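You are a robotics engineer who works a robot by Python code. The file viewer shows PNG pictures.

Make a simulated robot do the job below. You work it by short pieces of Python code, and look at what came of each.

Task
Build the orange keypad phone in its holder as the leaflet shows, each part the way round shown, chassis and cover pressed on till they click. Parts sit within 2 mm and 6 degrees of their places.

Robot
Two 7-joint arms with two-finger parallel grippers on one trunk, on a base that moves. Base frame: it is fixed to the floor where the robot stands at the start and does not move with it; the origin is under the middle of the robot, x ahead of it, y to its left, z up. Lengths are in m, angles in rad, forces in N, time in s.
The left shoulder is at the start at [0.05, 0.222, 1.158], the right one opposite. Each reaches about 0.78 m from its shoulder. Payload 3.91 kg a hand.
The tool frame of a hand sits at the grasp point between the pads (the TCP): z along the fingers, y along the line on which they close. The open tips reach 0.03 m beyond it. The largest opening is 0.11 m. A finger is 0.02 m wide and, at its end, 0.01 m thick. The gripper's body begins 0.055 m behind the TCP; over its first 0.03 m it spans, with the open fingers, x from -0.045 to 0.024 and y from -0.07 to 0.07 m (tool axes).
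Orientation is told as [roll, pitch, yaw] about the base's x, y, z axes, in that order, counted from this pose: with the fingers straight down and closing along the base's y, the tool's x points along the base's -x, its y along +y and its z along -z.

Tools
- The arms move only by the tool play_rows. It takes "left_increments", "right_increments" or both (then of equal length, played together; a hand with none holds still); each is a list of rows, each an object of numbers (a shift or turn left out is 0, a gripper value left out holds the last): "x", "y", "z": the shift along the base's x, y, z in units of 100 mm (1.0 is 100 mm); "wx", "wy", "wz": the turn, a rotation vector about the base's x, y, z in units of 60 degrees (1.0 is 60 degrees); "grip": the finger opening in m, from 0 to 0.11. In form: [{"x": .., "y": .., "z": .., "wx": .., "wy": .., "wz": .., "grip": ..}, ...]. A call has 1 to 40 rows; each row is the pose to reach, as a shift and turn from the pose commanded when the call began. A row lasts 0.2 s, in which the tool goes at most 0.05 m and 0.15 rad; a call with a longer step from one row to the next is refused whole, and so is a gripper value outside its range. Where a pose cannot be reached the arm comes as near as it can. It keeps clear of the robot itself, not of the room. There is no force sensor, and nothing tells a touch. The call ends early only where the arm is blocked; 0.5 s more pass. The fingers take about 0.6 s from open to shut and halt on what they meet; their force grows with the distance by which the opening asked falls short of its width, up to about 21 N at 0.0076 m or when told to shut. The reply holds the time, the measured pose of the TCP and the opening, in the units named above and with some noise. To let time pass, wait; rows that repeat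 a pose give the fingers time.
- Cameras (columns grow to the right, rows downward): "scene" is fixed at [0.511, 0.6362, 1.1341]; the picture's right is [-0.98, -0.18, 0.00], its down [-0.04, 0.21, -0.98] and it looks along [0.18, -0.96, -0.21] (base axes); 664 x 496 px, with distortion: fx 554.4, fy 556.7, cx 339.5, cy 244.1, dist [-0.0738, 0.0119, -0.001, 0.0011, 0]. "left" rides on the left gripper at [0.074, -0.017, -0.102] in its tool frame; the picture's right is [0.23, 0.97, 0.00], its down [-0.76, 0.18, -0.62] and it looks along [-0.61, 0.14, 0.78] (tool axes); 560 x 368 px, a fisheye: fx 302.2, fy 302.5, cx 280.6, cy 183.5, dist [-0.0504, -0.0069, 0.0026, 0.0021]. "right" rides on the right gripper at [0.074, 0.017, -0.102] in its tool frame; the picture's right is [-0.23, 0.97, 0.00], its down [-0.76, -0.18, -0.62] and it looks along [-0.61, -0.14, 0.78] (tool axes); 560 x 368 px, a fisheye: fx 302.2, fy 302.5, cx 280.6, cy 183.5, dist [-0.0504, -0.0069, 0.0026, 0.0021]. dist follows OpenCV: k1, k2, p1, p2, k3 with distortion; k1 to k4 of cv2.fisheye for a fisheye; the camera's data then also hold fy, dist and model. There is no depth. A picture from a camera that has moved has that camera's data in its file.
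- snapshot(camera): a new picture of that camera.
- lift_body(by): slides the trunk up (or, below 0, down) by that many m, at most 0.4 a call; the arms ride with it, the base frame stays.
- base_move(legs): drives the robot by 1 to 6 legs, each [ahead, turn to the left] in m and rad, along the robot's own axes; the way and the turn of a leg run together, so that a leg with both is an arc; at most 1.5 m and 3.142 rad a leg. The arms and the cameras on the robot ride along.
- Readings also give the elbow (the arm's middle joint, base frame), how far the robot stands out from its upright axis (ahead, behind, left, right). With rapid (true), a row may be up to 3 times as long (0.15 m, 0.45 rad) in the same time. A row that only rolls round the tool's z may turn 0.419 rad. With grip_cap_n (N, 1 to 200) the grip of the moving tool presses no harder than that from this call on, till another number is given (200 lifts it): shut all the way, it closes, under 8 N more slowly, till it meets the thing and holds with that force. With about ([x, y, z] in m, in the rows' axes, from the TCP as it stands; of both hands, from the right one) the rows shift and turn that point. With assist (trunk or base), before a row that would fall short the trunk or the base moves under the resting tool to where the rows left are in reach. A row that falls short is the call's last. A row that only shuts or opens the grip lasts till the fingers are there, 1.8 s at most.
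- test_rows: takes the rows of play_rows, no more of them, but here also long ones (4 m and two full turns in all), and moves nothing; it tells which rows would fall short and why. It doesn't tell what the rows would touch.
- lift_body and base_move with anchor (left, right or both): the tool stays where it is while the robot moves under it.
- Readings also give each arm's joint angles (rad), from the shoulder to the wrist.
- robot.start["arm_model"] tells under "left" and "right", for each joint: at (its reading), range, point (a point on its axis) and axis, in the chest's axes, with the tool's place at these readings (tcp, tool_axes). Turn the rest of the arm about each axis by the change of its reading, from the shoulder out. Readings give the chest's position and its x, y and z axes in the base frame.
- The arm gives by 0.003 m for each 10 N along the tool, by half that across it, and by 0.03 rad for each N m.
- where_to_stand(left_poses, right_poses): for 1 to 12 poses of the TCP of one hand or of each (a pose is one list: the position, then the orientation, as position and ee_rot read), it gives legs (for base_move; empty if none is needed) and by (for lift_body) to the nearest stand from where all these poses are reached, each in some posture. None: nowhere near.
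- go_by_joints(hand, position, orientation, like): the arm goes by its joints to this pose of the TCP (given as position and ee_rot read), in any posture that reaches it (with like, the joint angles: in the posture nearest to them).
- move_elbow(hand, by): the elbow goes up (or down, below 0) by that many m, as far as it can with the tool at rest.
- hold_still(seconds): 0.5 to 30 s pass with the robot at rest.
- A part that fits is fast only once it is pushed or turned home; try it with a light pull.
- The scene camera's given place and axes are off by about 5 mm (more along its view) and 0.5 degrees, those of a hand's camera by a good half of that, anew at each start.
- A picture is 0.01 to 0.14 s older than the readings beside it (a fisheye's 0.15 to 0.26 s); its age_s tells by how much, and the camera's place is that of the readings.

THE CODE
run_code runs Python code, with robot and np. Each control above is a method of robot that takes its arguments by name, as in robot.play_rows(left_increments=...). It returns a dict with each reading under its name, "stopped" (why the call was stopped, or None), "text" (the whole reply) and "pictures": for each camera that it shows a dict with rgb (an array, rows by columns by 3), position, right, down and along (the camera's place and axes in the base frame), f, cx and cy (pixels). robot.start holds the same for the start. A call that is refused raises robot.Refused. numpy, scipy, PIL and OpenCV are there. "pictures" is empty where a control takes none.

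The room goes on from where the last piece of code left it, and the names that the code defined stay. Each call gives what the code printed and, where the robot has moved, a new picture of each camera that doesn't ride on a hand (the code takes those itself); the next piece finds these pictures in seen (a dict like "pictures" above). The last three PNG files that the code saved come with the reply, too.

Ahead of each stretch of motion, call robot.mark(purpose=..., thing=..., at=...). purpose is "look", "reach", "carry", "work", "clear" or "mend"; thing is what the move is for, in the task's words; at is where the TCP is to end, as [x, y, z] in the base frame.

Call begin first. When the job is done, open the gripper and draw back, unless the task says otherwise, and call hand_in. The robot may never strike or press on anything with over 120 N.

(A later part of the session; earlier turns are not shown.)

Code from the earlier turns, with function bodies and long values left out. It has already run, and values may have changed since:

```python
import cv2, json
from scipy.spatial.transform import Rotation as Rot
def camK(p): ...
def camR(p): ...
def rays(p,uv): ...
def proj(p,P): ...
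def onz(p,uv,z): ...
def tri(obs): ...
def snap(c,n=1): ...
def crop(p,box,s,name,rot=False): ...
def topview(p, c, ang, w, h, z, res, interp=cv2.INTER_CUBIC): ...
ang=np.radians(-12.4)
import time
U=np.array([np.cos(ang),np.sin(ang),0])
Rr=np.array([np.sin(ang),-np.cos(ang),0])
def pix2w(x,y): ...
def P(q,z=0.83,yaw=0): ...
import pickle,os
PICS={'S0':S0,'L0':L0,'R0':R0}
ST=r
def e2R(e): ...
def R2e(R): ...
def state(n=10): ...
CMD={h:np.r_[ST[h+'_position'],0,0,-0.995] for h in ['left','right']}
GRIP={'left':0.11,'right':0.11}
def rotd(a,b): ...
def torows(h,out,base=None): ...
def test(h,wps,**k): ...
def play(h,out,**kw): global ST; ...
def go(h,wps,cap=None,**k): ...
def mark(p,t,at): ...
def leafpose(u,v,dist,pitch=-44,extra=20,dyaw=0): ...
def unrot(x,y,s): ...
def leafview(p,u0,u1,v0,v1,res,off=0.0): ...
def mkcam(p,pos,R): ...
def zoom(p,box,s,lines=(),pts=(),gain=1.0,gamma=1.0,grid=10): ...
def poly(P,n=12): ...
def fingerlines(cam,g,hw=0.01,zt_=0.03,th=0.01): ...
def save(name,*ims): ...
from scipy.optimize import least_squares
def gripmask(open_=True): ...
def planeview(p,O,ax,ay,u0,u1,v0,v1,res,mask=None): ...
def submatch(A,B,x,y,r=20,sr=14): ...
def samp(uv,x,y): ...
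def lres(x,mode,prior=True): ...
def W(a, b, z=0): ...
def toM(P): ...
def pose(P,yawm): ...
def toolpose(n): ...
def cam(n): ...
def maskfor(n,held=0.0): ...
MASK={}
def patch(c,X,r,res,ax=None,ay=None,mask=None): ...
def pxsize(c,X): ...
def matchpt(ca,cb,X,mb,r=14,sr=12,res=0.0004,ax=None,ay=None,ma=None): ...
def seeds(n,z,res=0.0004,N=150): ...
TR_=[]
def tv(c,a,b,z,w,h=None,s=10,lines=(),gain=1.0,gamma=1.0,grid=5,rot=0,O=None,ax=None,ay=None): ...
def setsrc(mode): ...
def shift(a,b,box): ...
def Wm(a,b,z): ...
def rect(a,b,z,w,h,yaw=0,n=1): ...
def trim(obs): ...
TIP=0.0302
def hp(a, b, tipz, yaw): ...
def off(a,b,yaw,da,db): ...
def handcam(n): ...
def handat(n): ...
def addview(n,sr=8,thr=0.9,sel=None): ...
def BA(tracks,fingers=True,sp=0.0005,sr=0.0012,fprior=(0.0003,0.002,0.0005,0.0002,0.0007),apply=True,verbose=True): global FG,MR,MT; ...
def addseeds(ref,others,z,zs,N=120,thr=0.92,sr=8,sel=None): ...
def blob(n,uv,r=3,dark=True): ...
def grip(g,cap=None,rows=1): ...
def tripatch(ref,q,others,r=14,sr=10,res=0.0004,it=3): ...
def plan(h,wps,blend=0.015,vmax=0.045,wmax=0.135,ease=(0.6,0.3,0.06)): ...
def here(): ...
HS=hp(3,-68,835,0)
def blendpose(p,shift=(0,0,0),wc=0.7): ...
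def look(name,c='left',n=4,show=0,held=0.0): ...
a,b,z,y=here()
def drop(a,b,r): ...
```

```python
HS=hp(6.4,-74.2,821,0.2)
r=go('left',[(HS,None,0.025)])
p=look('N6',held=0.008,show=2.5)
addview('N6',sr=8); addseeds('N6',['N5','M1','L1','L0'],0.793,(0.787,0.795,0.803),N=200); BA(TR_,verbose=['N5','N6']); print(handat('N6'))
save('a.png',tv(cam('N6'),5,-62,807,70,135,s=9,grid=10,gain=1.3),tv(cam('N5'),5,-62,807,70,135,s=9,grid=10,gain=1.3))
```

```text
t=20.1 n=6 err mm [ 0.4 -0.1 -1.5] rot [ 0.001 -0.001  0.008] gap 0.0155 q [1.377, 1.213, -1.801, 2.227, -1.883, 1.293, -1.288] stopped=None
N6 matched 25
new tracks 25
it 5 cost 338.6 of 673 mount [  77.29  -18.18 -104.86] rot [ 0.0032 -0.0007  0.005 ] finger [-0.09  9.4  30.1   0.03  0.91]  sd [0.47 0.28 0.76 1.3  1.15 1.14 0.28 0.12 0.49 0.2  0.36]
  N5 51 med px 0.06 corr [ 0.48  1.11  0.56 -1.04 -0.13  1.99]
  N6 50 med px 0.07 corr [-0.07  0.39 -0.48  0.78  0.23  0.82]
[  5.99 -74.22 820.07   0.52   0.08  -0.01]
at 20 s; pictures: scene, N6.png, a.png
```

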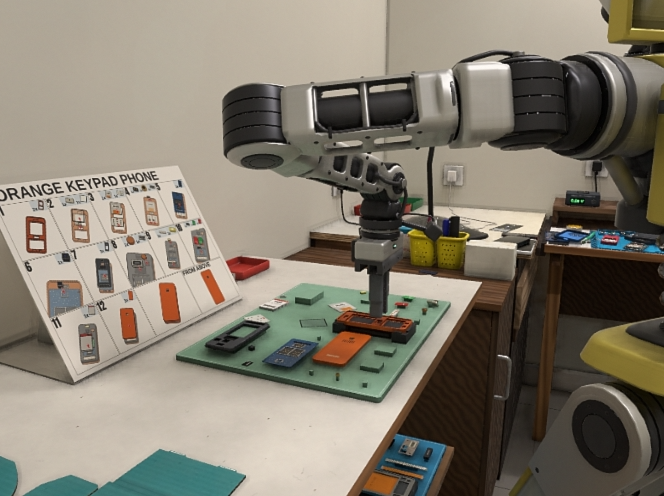

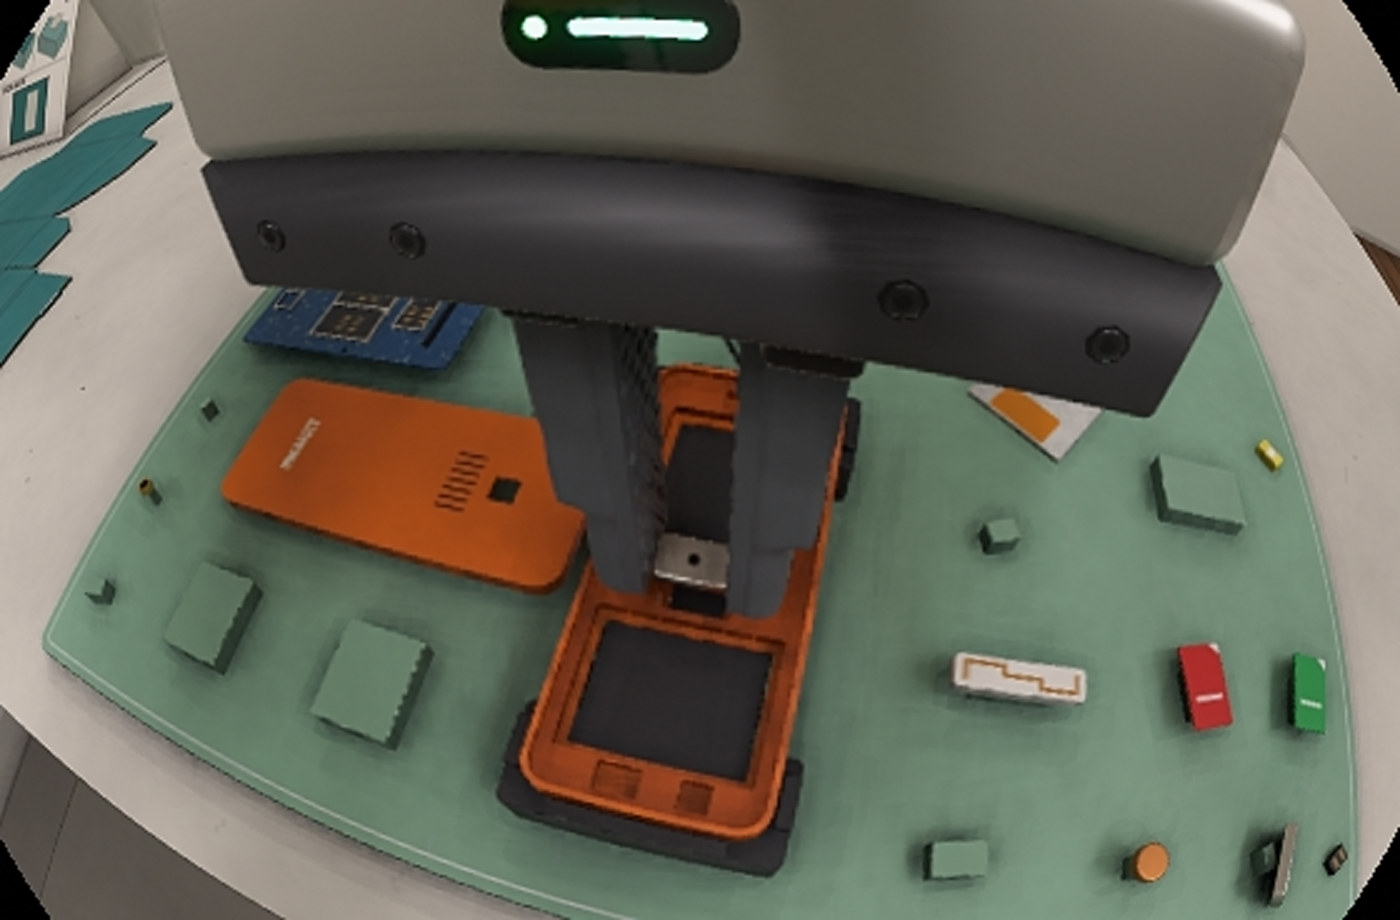

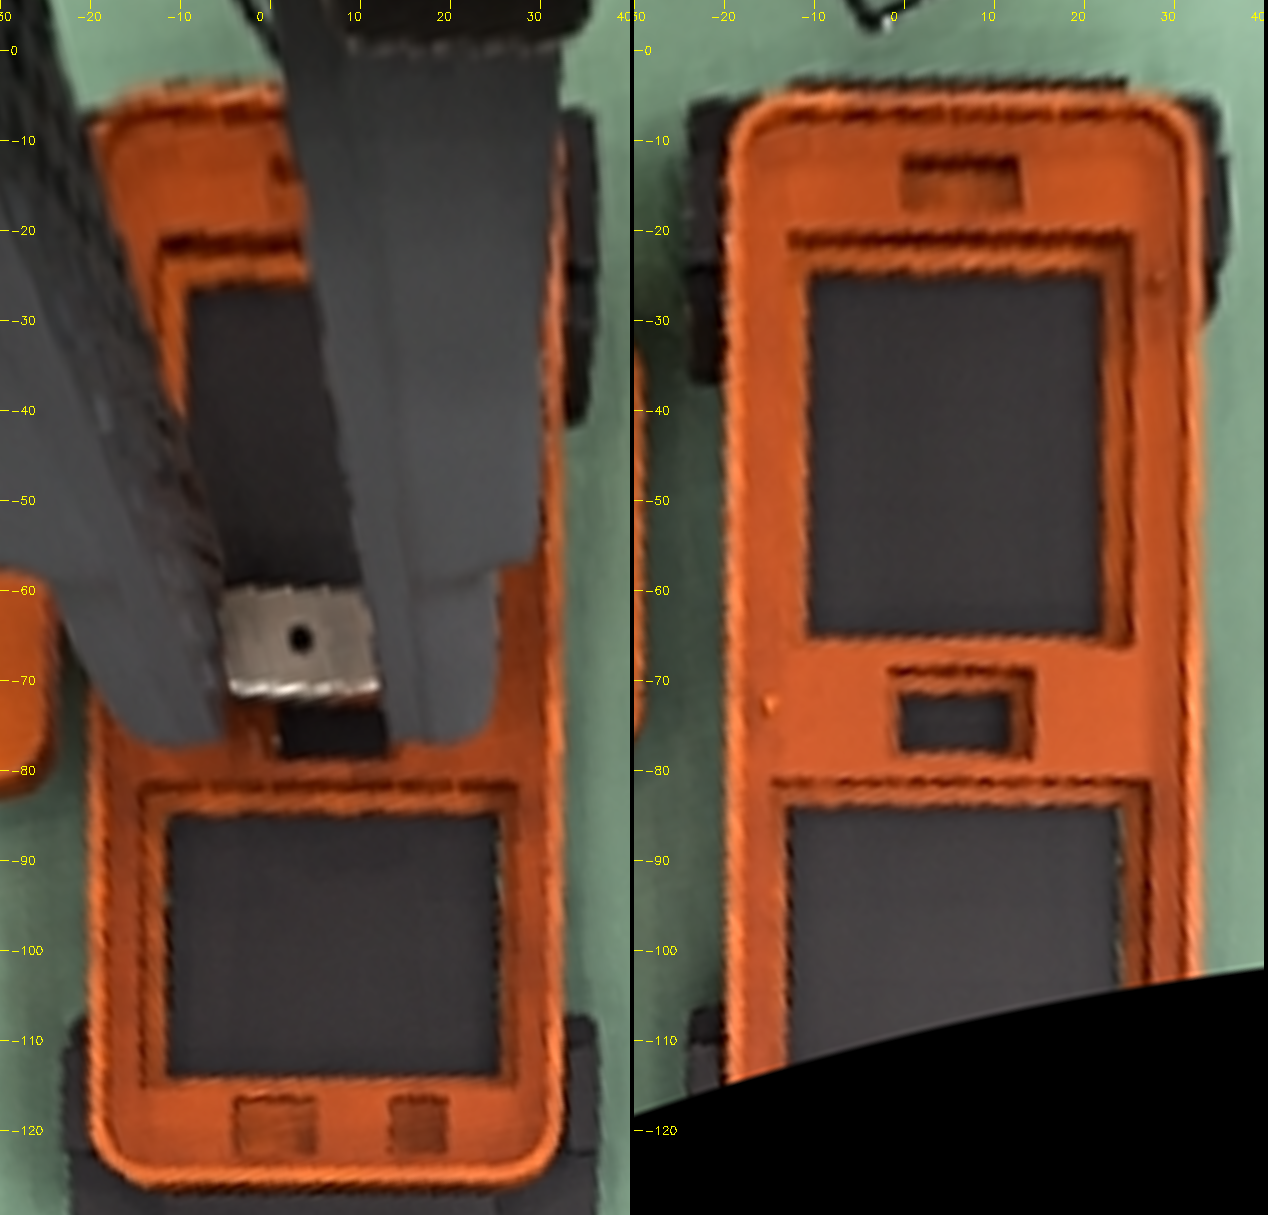

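```python
save('a.png',tv(cam('N5'),6.5,-75,806,60,34,s=22,grid=5,gain=1.5))
save('b.png',tv(cam('N6'),6.5,-100,806,64,64,s=20,grid=5,gain=1.6))
save('c.png',tv(cam('N5'),6.5,-18,806,64,36,s=20,grid=5,gain=1.5))
for n in['M1','N5','N6','L1','L0']: print(n,(toM(cam(n)['position'])*1000).round(1))
```

```text
M1 [  32.8  -78.5 1074.1]
N5 [ -26.8 -126.7  977.4]
N6 [  25.  -151.4  955.1]
L1 [ 206.7 -213.1 1200.9]
L0 [-194.8 -370.9 1199.7]
at 20 s; pictures: a.png, b.png, c.png
```

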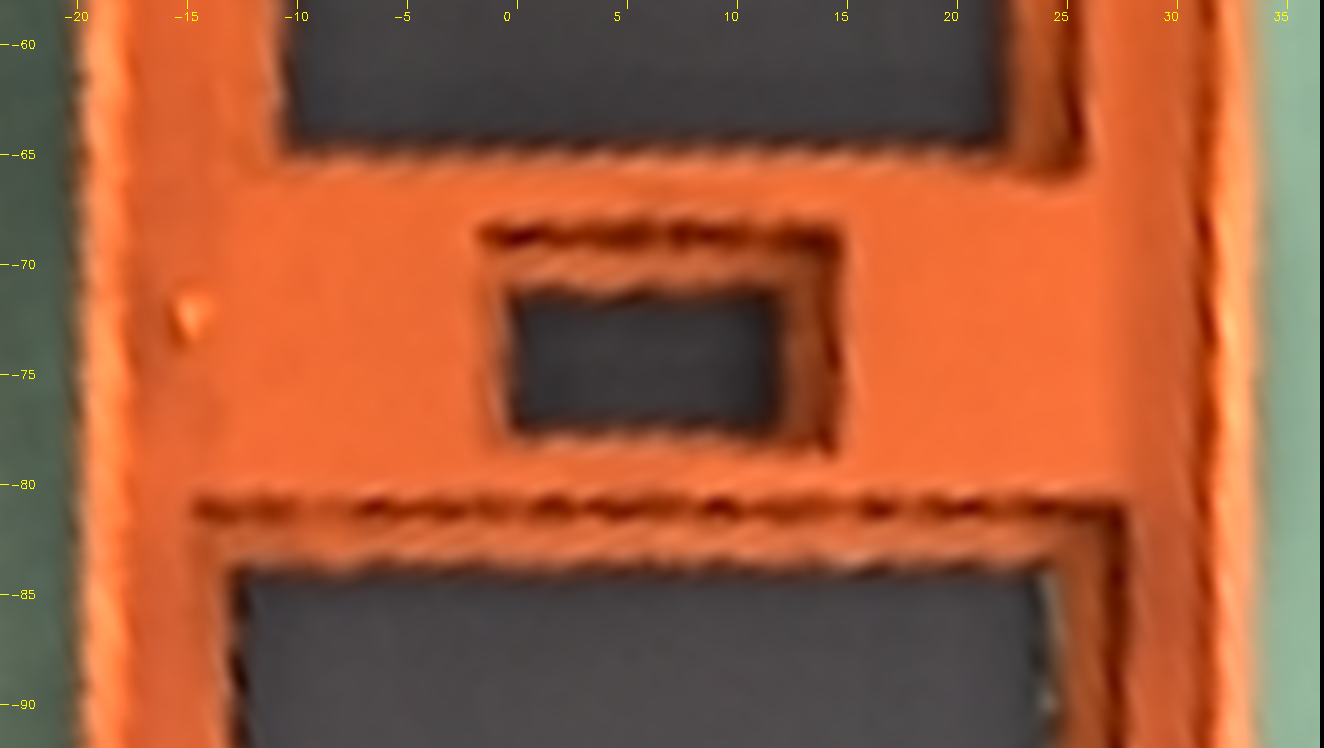

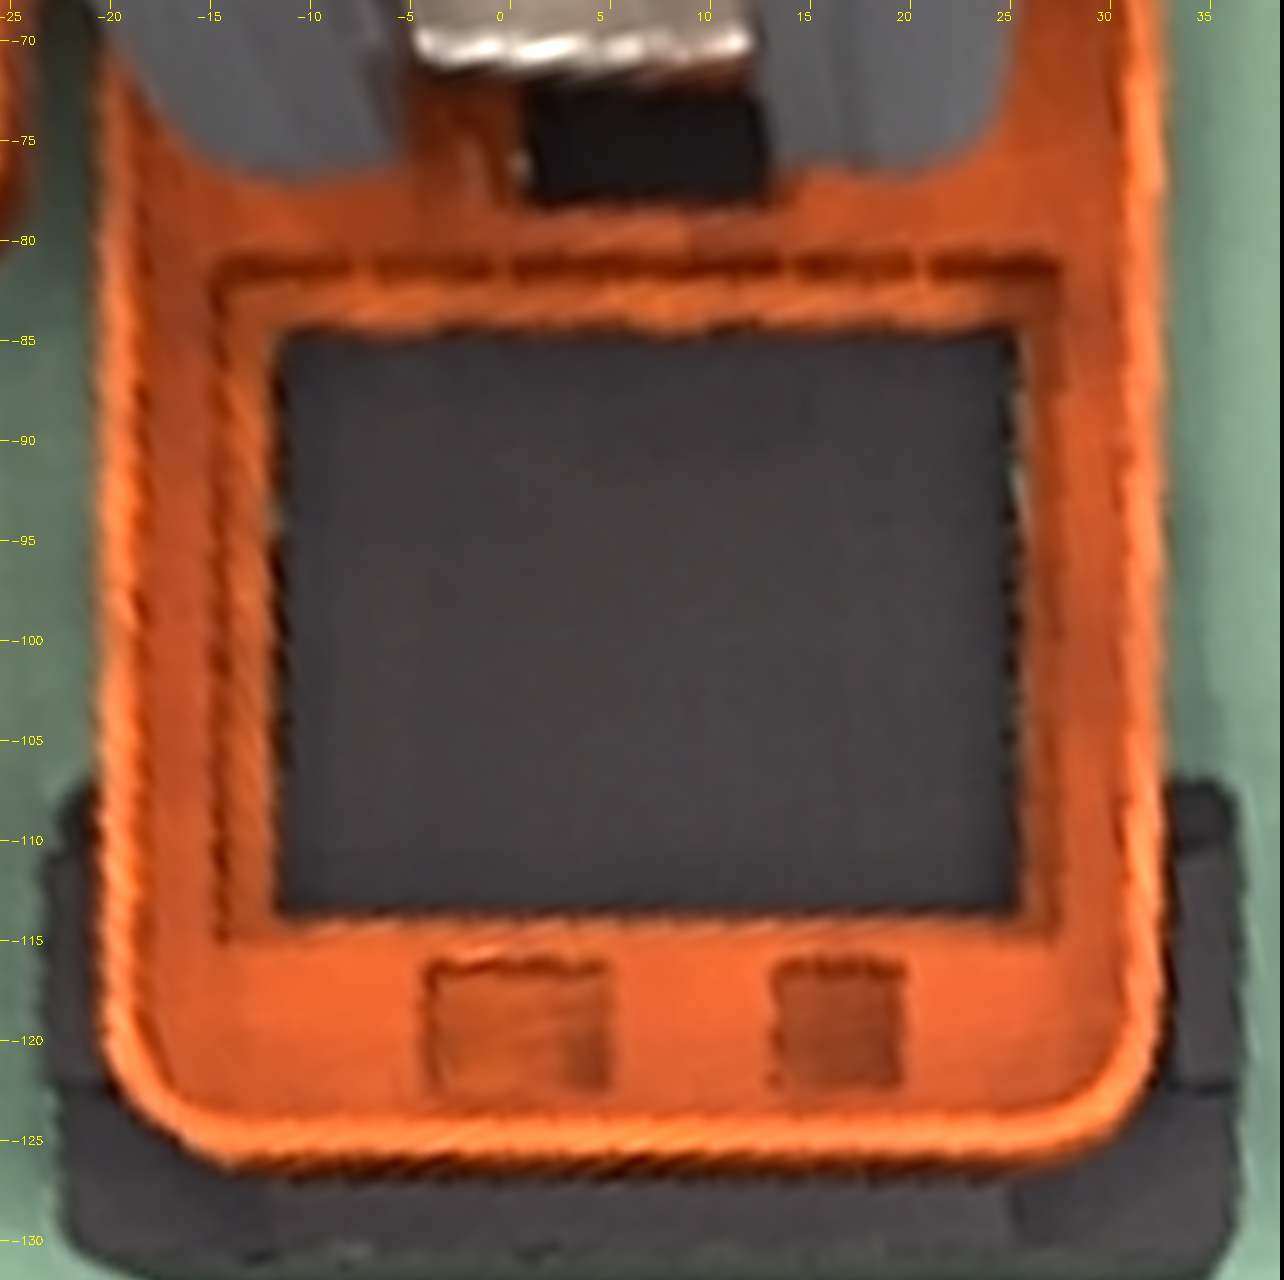

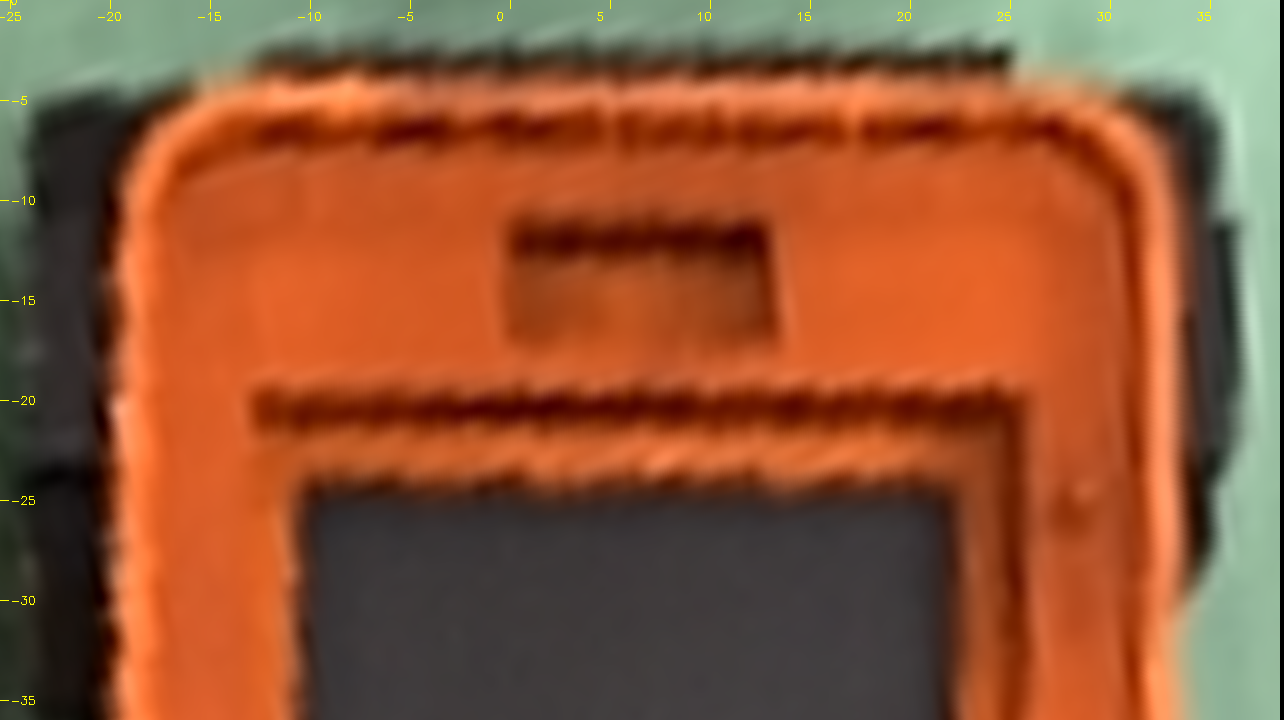

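```python
ZD=806.5
POCK=dict(nav=(6.5,-73.5,16.6,10.6),keypad=(6.3,-97.9,42.4,34.4),disp=(6.4,-43.1,38.7,46.7),ear=(6.4,-14.6,13.5,6.6),jack=(0.4,-119.3,9.5,6.7),mic=(16.4,-119.3,6.7,6.7))
def shell_lines(): return [(rect(v[0],v[1],ZD,v[2],v[3]),(0,255,255)) for v in POCK.values()]
def moveto(n,a,b,z,yaw=None,step=0.006,g=None):
    """move so that the visually measured hand pose (view n, taken at the current command) becomes a,b,z,yaw"""
    h=handat(n); c=here(); dy=0 if yaw is None else (yaw-h[3]+180)%360-180
    return hp(c[0]+a-h[0],c[1]+b-h[1],c[2]+z-h[2],c[3]+dy)
T=moveto('N6',6.5,-73.7,809.3,0)
mark('carry','navigation key',T)
r=go('left',[(T,None,0.006)])
p=look('N7',held=0.008)
addview('N7',sr=6); BA(TR_,verbose=['N6','N7']); print(handat('N7'))
save('a.png',tv(cam('N7'),6.5,-80,ZD,56,40,s=20,gain=1.7,lines=shell_lines()))
save('b.png',tv(cam('N7'),6.5,-80,ZD,56,40,s=20,gain=1.7))
```

```text
t=21.3 n=5 err mm [ 0.5  0.7 -0.7] rot [ 0.003 -0.001  0.   ] gap 0.0155 q [1.354, 1.199, -1.812, 2.206, -1.908, 1.272, -1.3] stopped=None
N7 matched 44
it 9 cost 395.4 of 761 mount [  77.23  -18.21 -104.85] rot [ 0.0034 -0.0005  0.0047] finger [-0.09  9.39 30.1   0.03  0.9 ]  sd [0.46 0.28 0.76 1.28 1.15 1.12 0.28 0.12 0.49 0.2  0.36]
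  N6 50 med px 0.08 corr [-0.04  0.54 -0.44  0.75  0.7  -0.98]
  N7 44 med px 0.11 corr [ 0.09 -0.02  0.05 -0.42  0.12  4.84]
[  6.62 -73.48 810.06  -0.04   0.08   0.  ]
at 21 s; pictures: scene, a.png, b.png
```

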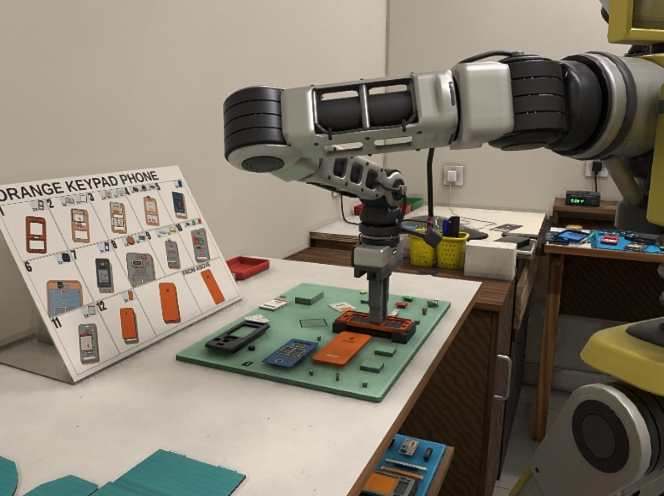

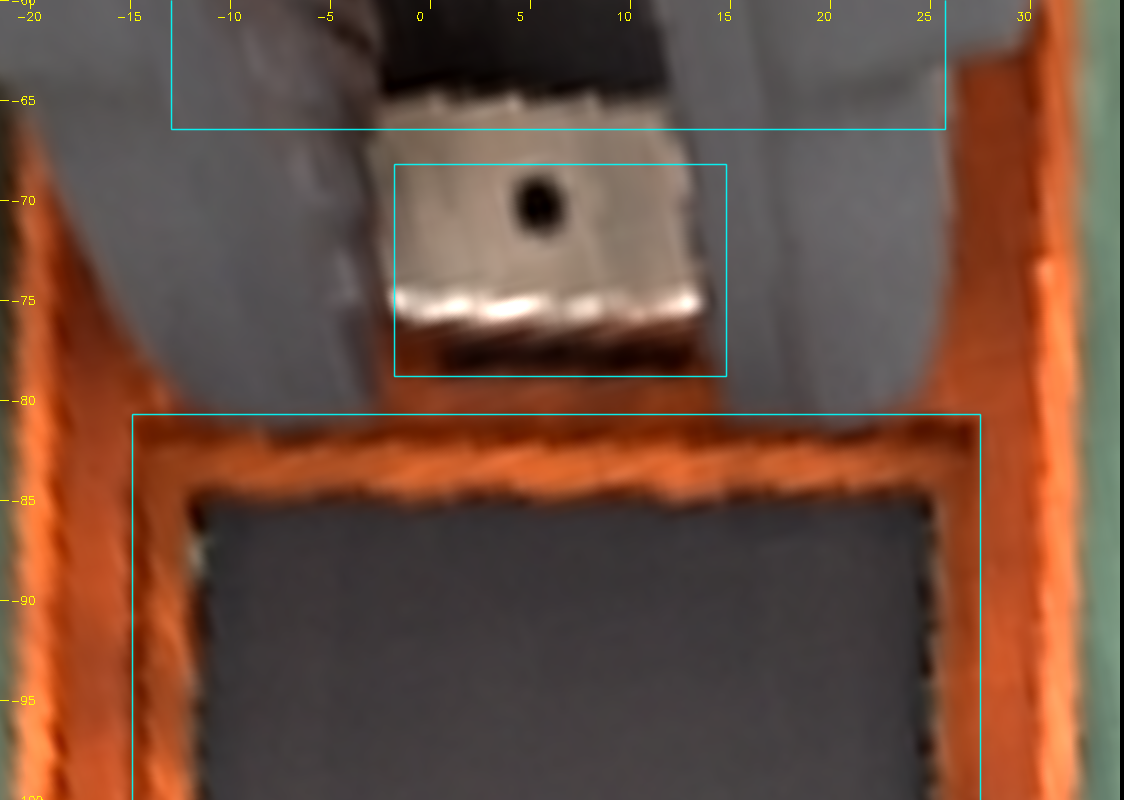

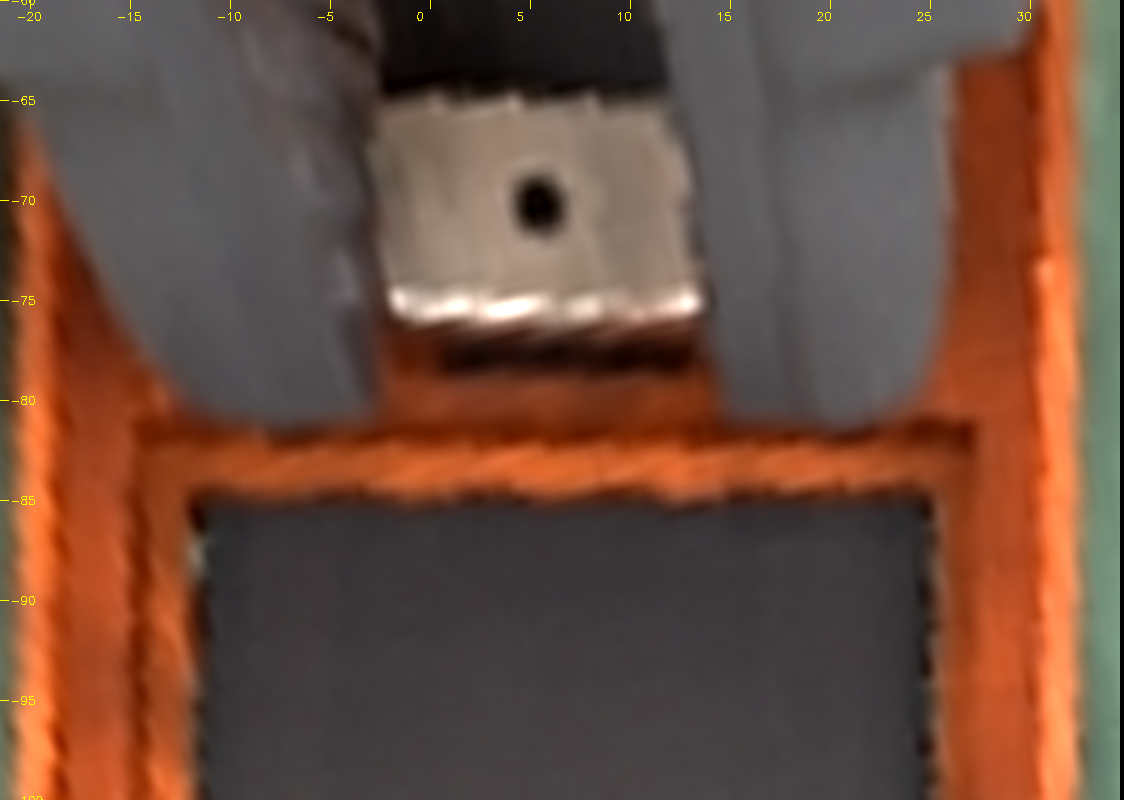

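```python
T=moveto('N7',6.45,-73.8,806.5)
r=go('left',[(T,None,0.004)])
p=look('N8',held=0.008)
addview('N8',sr=6); BA(TR_,verbose=['N7','N8']); print(handat('N8'))
save('a.png',tv(cam('N8'),6.5,-75,ZD,44,30,s=16,gain=1.7,lines=shell_lines()),tv(cam('N8'),6.5,-75,ZD,44,30,s=16,gain=1.7))
save('b.png',tv(handcam('N7'),0,0,1,30,s=16,gain=1.4),tv(handcam('N8'),0,0,1,30,s=16,gain=1.4))
```

```text
t=21.8 n=2 err mm [ 0.9 -0.2 -0.3] rot [ 0.002 -0.    -0.002] gap 0.0154 q [1.349, 1.197, -1.813, 2.203, -1.915, 1.265, -1.3] stopped=None
N8 matched 36
it 5 cost 416.2 of 833 mount [  77.17  -18.24 -104.77] rot [ 0.0032 -0.0003  0.0049] finger [-0.12  9.39 30.09  0.03  0.87]  sd [0.46 0.28 0.76 1.26 1.14 1.11 0.28 0.12 0.49 0.2  0.36]
  N7 44 med px 0.1 corr [ 0.05 -0.06 -0.2  -0.42  0.15  5.33]
  N8 36 med px 0.08 corr [ 0.25  0.17  1.02  0.19 -0.25 -1.98]
[  6.48 -73.5  807.61  -0.5    0.08  -0.01]
at 22 s; pictures: scene, a.png, b.png
```

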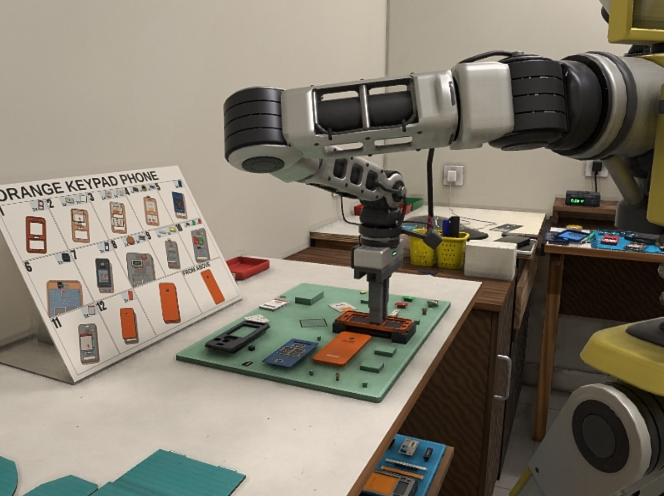

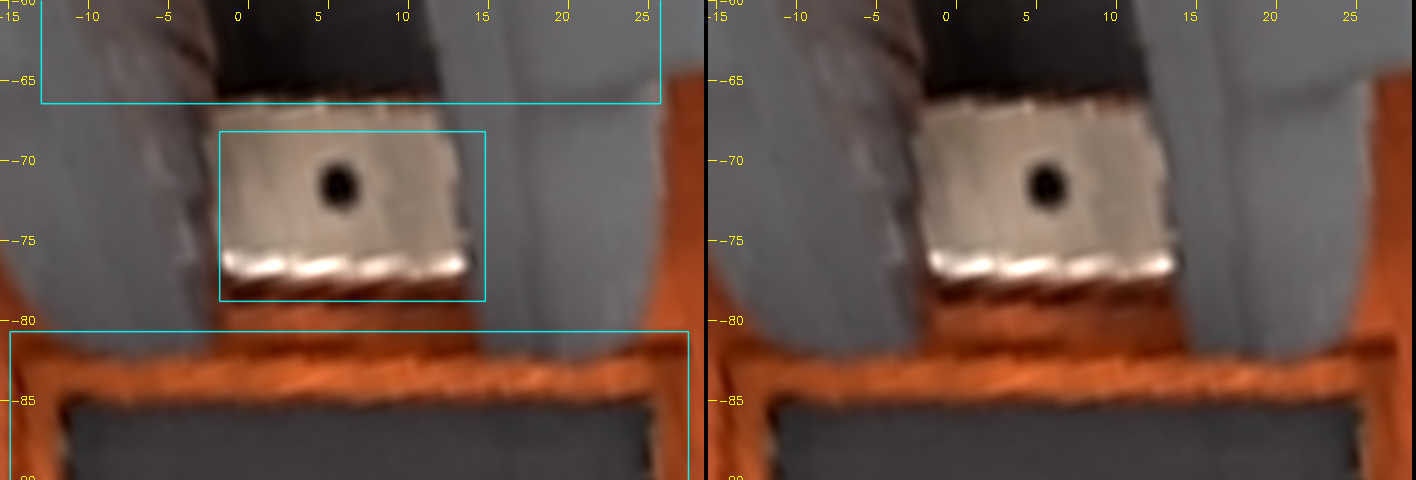

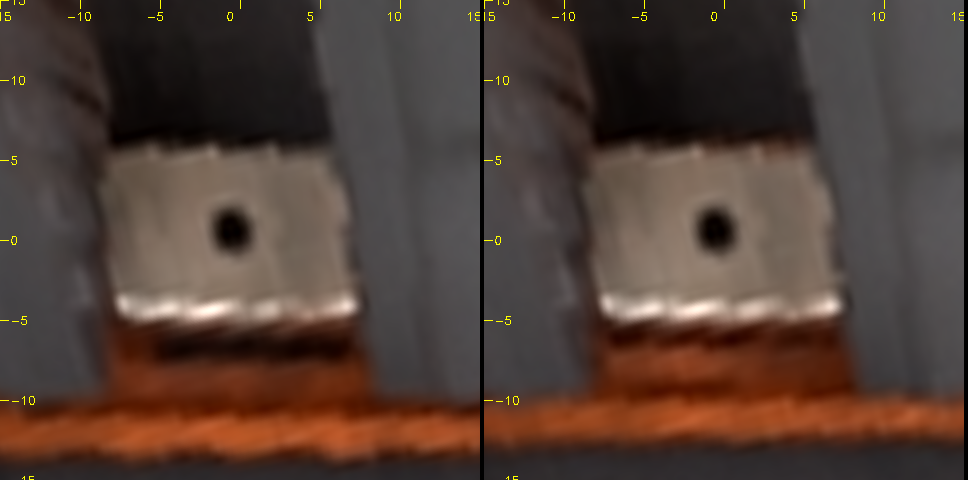

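```python
def fine(T,g=None,n=3,hold=1,cap=None):
    a=np.r_[CMD['left'],GRIP['left']]; b=np.r_[T,GRIP['left'] if g is None else g]
    t=np.arange(1,n+1)/n; t=np.r_[1-(1-t)**1.6,np.ones(hold)]
    return play('left',a+(b-a)*t[:,None],**({} if cap is None else dict(grip_cap_n=cap)))
def nudge(da=0,db=0,dz=0,dy=0,**k):
    a,b,z,y=here(); return fine(hp(a+da,b+db,z+dz,y+dy),**k)
r=nudge(0,-0.55,-0.4,n=2)
p=look('N9',held=0.008)
addview('N9',sr=6); BA(TR_,verbose=['N8','N9']); print(here(),handat('N9'))
save('a.png',tv(cam('N9'),6.5,-75,ZD,44,30,s=16,gain=1.7,lines=shell_lines()),tv(cam('N9'),6.5,-75,ZD,44,30,s=16,gain=1.7))
save('b.png',tv(handcam('N8'),0,0,1,30,s=16,gain=1.4),tv(handcam('N9'),0,0,1,30,s=16,gain=1.4))
```

```text
t=22.5 n=3 err mm [ 1.4 -0.3  0.1] rot [ 0.002 -0.003  0.   ] gap 0.0154 q [1.349, 1.197, -1.812, 2.204, -1.915, 1.267, -1.3] stopped=None
N9 matched 41
it 21 cost 445.9 of 915 mount [  77.07  -18.25 -104.67] rot [ 0.0032 -0.0002  0.0051] finger [-0.15  9.38 30.09  0.03  0.82]  sd [0.46 0.28 0.76 1.25 1.13 1.1  0.28 0.12 0.49 0.2  0.36]
  N8 36 med px 0.06 corr [ 0.17  0.14  0.8   0.4  -0.38 -1.46]
  N9 41 med px 0.07 corr [ 0.54  0.07  1.03 -0.89  0.37 -2.76]
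(np.float64(6.740000000000057), np.float64(-74.55000000000018), np.float64(806.2700000000001), np.float64(-0.32000000000001033)) [  6.53 -73.59 807.34  -0.48   0.05  -0.06]
at 23 s; pictures: scene, a.png, b.png
```

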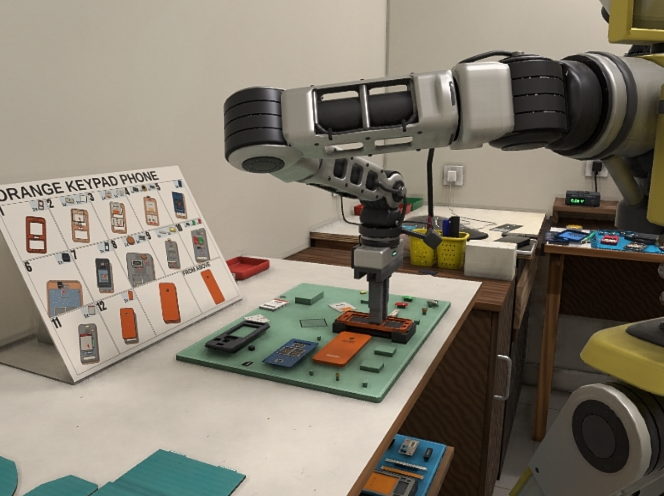

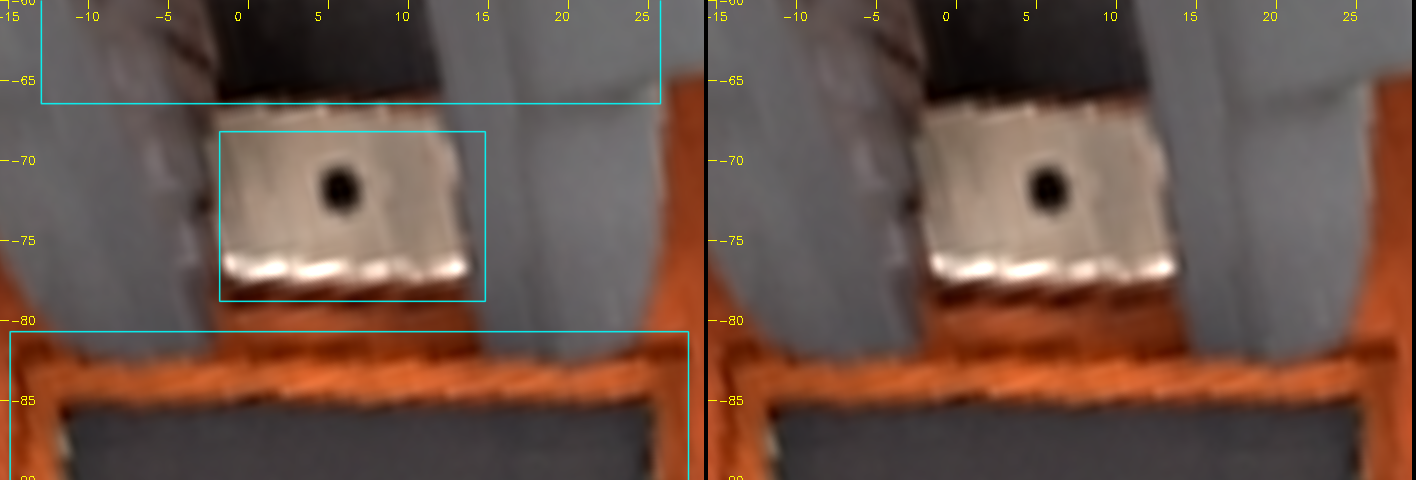

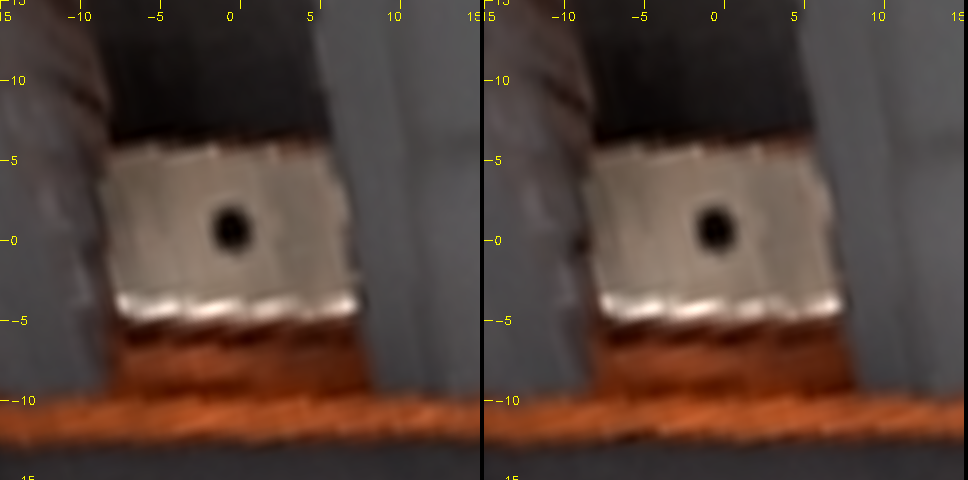

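```python
mark('clear','navigation key',CMD['left'])
r=grip(0.0188,rows=2)
p=look('N10',held=0.008)
addview('N10',sr=6); BA(TR_,verbose=['N9','N10']); print(here(),handat('N10'))
save('a.png',tv(cam('N10'),6.5,-75,ZD,44,30,s=16,gain=1.7,lines=shell_lines()),tv(cam('N10'),6.5,-75,ZD,44,30,s=16,gain=1.7))
```

```text
t=23.1 n=2 err mm [1.3 0.1 0.1] rot [ 0.001 -0.005  0.001] gap 0.0178 q [1.347, 1.197, -1.813, 2.206, -1.918, 1.269, -1.295] stopped=None
N10 matched 35
it 12 cost 467.8 of 985 mount [  77.04  -18.26 -104.62] rot [ 0.0031 -0.0001  0.0052] finger [-0.17  9.38 30.09  0.03  0.79]  sd [0.45 0.28 0.76 1.24 1.13 1.1  0.28 0.12 0.49 0.2  0.36]
  N9 41 med px 0.07 corr [ 0.49  0.01  0.9  -0.94  0.55 -2.42]
  N10 35 med px 0.09 corr [ 0.43  0.44  0.91  0.49 -0.92 -2.08]
(np.float64(6.740000000000057), np.float64(-74.55000000000018), np.float64(806.2700000000001), np.float64(-0.32000000000001033)) [  6.06 -73.74 807.22  -0.4    0.11  -0.22]
at 23 s; pictures: scene, a.png
```

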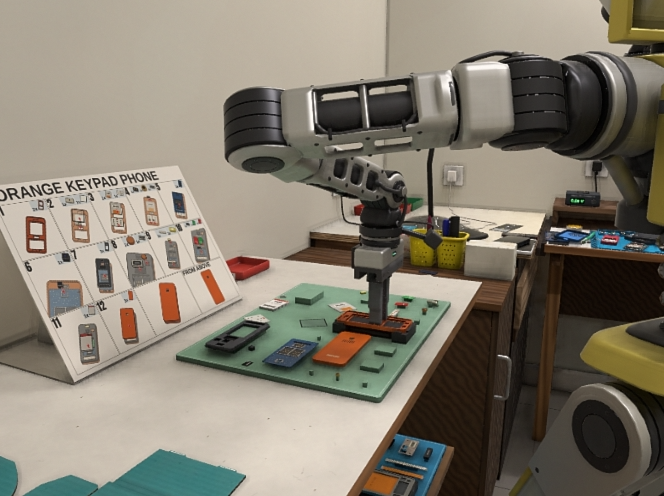

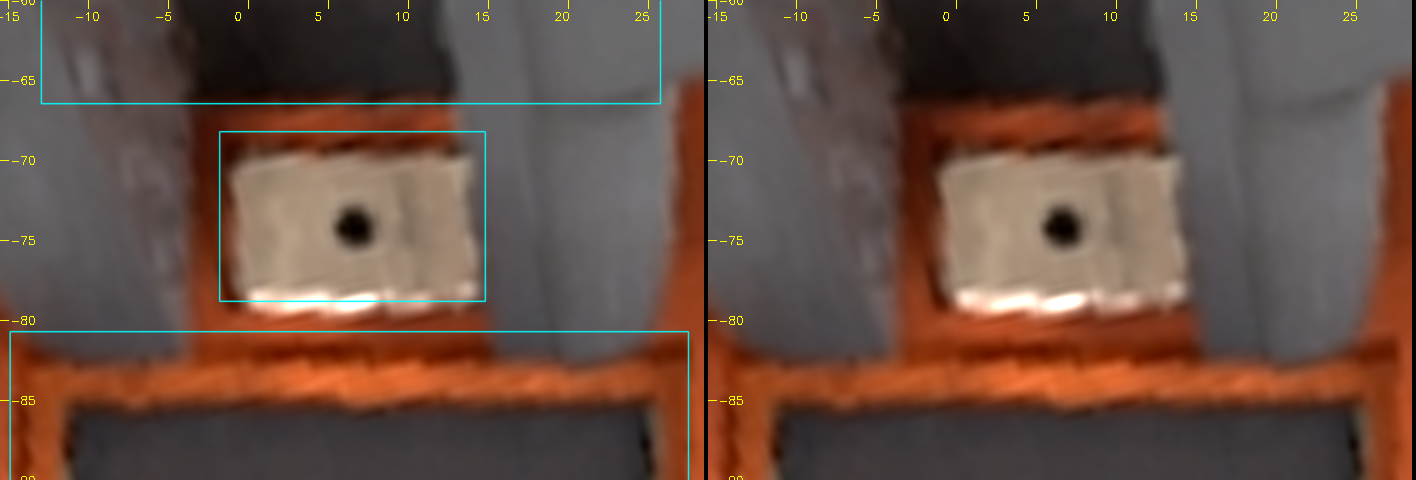

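```python
def sidepts(c,p0,p1,z,sr=1.5,wt=(1,1,1),pol=0,n=25,mask=None,sm=0.25,along=0.6):
    """edge points along p0->p1 (mat mm); normal points to the right of travel (outward for ccw). pol=+1: brighter outside"""
    p0=np.array(p0,float); p1=np.array(p1,float); d=(p1-p0)/np.linalg.norm(p1-p0); nr=np.array([d[1],-d[0]])
    t=np.arange(-sr-1,sr+1.001,0.05); out=[]
    from scipy.ndimage import gaussian_filter1d,map_coordinates
    img=(c['f32']*np.array(wt,np.float32)).sum(2)
    for s in np.linspace(0,1,n):
        q=p0+(p1-p0)*s; Q=q+t[None,:,None]*nr+np.linspace(-along,along,5)[:,None,None]*d
        Pw=W(0,0,z/1000)+Q[...,:1]*Rr/1000+Q[...,1:]*U/1000
        uv=proj(c,Pw.reshape(-1,3))
        if uv[:,0].min()<2 or uv[:,0].max()>c['f32'].shape[1]-3 or uv[:,1].min()<2 or uv[:,1].max()>c['f32'].shape[0]-3: continue
        if mask is not None and mask[uv[:,1].round().astype(int),uv[:,0].round().astype(int)].min()==0: continue
        v=cv2.remap(img,uv[:,0].reshape(5,-1).astype(np.float32),uv[:,1].reshape(5,-1).astype(np.float32),cv2.INTER_CUBIC).mean(0)
        g=gaussian_filter1d(v,sm/0.05,order=1); g=np.abs(g) if pol==0 else g*pol
        g2=g[20:-20]; i=np.argmax(g2)
        if 0<i<len(g2)-1 and g2[i]>0:
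            dx=0.5*(g2[i-1]-g2[i+1])/(g2[i-1]-2*g2[i]+g2[i+1]); out.append(np.r_[q+nr*(t[20+i]+dx*0.05),g2[i]])
    return np.array(out).reshape(-1,3)
def fitrect(c,a,b,z,w,h,yaw,sr=1.5,wt=(1,1,1),pol=0,frac=0.8,mask=None,fix=None,sides=(0,1,2,3),it=2,quiet=False,**k):
    x=np.array([a,b,w,h,yaw],float)
    for _ in range(it):
        q=rect(x[0],x[1],z,x[2],x[3],x[4])[:,:2]; E=[]
        for s in sides:
            m=(q[s]+q[s+1])/2; e=sidepts(c,m+(q[s]-m)*frac,m+(q[s+1]-m)*frac,z,sr,wt,pol[s] if hasattr(pol,'__len__') else pol,mask=mask,**k)
            if len(e): E+= [(s,*v[:2]) for v in e if v[2]>0.35*np.median(e[:,2])]
        E=np.array(E); x0=x.copy()
        def res(x):
            cs,sn=np.cos(np.radians(x[4])),np.sin(np.radians(x[4])); u=(E[:,1]-x[0])*cs+(E[:,2]-x[1])*sn; v=-(E[:,1]-x[0])*sn+(E[:,2]-x[1])*cs
            r=np.choose(E[:,0].astype(int),[-v-x[3]/2,u-x[2]/2,v-x[3]/2,-u-x[2]/2])
            return np.r_[r,(x[2:4]-[w,h])*(30 if fix else 0.02),(x[:2]-x0[:2])*0.005]
        s_=least_squares(res,x,loss='soft_l1',f_scale=0.12); x=s_.x; sr=min(sr,0.9)
    if not quiet: print('rect',x.round(2),'z',z,'n',np.bincount(E[:,0].astype(int),minlength=4),'mad',np.median(np.abs(s_.fun[:-4])).round(2))
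    return x
for n in['M1','N1','N2','N4','N5']:
    print(n,end=' '); fitrect(cam(n),0,45,786.7,36,44,33.5,sr=3.5,pol=1,mask=MASK[n])
for n in['M1','N5','L1']:
    print(n,end=' '); fitrect(cam(n),101,32,788.9,37,45,-35,sr=3,wt=(1,-1,1),pol=-1,mask=MASK[n])
save('a.png',tv(cam('N5'),0,45,786.7,70,s=10,grid=10),tv(cam('N5'),101,32,788.9,70,s=10,grid=10))
```

```text
M1 rect [ 2.1  45.7  37.56 45.58 32.49] z 786.7 n [25 25 25 25] mad 0.13
N1 rect [ 1.71 46.31 37.46 44.   32.58] z 786.7 n [ 0 23 25 15] mad 0.05
N2 rect [ 1.6  46.17 37.46 44.   32.4 ] z 786.7 n [ 0 22 25 16] mad 0.04
N4 rect [ 1.62 46.22 37.47 44.   32.56] z 786.7 n [ 0 22 25 14] mad 0.06
N5 rect [ 2.1  45.85 37.56 45.61 32.41] z 786.7 n [25 25 15 16] mad 0.12
M1 rect [100.55  31.8   37.9   45.9  -36.21] z 788.9 n [25 18 23 25] mad 0.12
N5 rect [100.04  31.26  37.72  46.11 -36.32] z 788.9 n [25 25 25 25] mad 0.03
L1 rect [101.13  31.77  37.5   46.29 -36.29] z 788.9 n [24 25 25 25] mad 0.21
at 23 s; pictures: a.png
```

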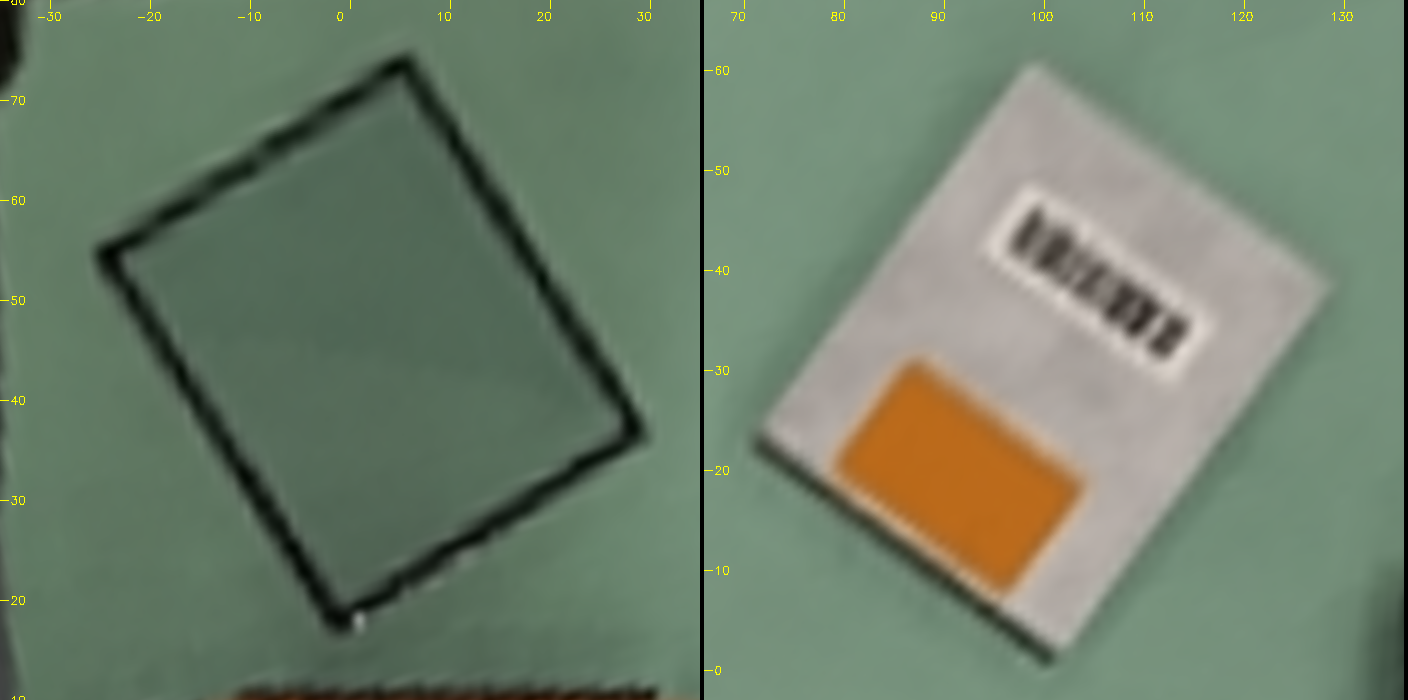

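```python
def plan(h,wps,blend=0.015,vmax=0.045,wmax=0.14,ease=(0.6,0.28,0.05),hold=0):
    pts=[np.r_[CMD[h],GRIP[h]]]; vs=[]
    for wp in wps:
        g=wp[1] if len(wp)>1 and wp[1] is not None else pts[-1][6]
        pts.append(np.r_[wp[0],g]); vs.append(wp[2] if len(wp)>2 else vmax)
    pts=np.array(pts); dense=[pts[0]]; dv=[]
    def seg(a,b,v,n=60):
        for t in np.linspace(0,1,n+1)[1:]: dense.append(a+(b-a)*t); dv.append(v)
    cur=pts[0]
    for i in range(1,len(pts)):
        if i<len(pts)-1 and blend>0:
            l0=np.linalg.norm(pts[i,:3]-pts[i-1,:3]); l1=np.linalg.norm(pts[i+1,:3]-pts[i,:3])
            a=pts[i]+(pts[i-1]-pts[i])*min(0.45,blend/max(l0,1e-6)); b=pts[i]+(pts[i+1]-pts[i])*min(0.45,blend/max(l1,1e-6))
            seg(cur,a,vs[i-1])
            for t in np.linspace(0,1,31)[1:]: dense.append((1-t)**2*a+2*t*(1-t)*pts[i]+t*t*b); dv.append(1/((1-t)/vs[i-1]+t/vs[i]))
            cur=b
        else: seg(cur,pts[i],vs[i-1]); cur=pts[i]
    dense=np.array(dense); dv=np.array(dv)
    Rs=Rot.from_euler('xyz',dense[:,3:6]); dth=(Rs[1:]*Rs[:-1].inv()).magnitude()
    ds=np.maximum(np.maximum(np.linalg.norm(np.diff(dense[:,:3],axis=0),axis=1)/dv,dth/wmax),np.abs(np.diff(dense[:,6]))/0.03)+1e-9
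    s=np.r_[0,np.cumsum(ds)]; L=s[-1]
    m=max(0,int(np.ceil(L-0.55-sum(ease)))); wts=np.r_[0.55,np.ones(m),ease]
    si=np.cumsum(wts)/wts.sum()*L
    out=np.stack([np.interp(si,s,dense[:,k]) for k in range(7)],1); out[-1]=pts[-1]
    return np.vstack([out]+[out[-1]]*hold)
a,b,z,y=here()
T=hp(1.9,46,808,122.45)
wps=[(hp(a,b,822,y),None,0.012),(hp(1.9,46,824,122.45),0.053),(T,0.053,0.012)]
test('left',wps,blend=0.008)
mark('reach','window',T)
r=go('left',wps,blend=0.008)
p=look('W1',show=2.5)
addview('W1',sr=10); BA(TR_,verbose=['W1']); print(here(),handat('W1'))
fitrect(cam('W1'),1.9,46,786.7,37.5,45.5,32.5,sr=2.5,pol=1,mask=MASK['W1'])
```

```text
20 rows: every row is in reach
t=27.4 n=20 err mm [ 1.2  0.8 -2.3] rot [0.002 0.001 0.001] gap 0.0529 q [1.25, 1.206, -1.613, 1.794, -1.765, 1.269, 0.396] stopped=None
W1 matched 36
it 9 cost 560.8 of 1057 mount [  77.44  -18.11 -105.31] rot [ 0.0048 -0.0009  0.005 ] finger [ 0.06  9.42 30.12  0.06  1.08]  sd [0.28 0.23 0.69 0.9  0.89 0.98 0.25 0.12 0.49 0.17 0.32]
  W1 36 med px 0.07 corr [ 0.31 -0.25  0.17 -0.19 -1.21  0.33]
(np.float64(1.900000000000019), np.float64(45.99999999999995), np.float64(808.0), np.float64(122.45000000000002)) [  1.73  46.67 807.48 122.51  -0.06  -0.03]
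rect [ 2.05 44.63 37.49 45.56 32.55] z 786.7 n [25 25 25 25] mad 0.1
at 27 s; pictures: scene, W1.png
```

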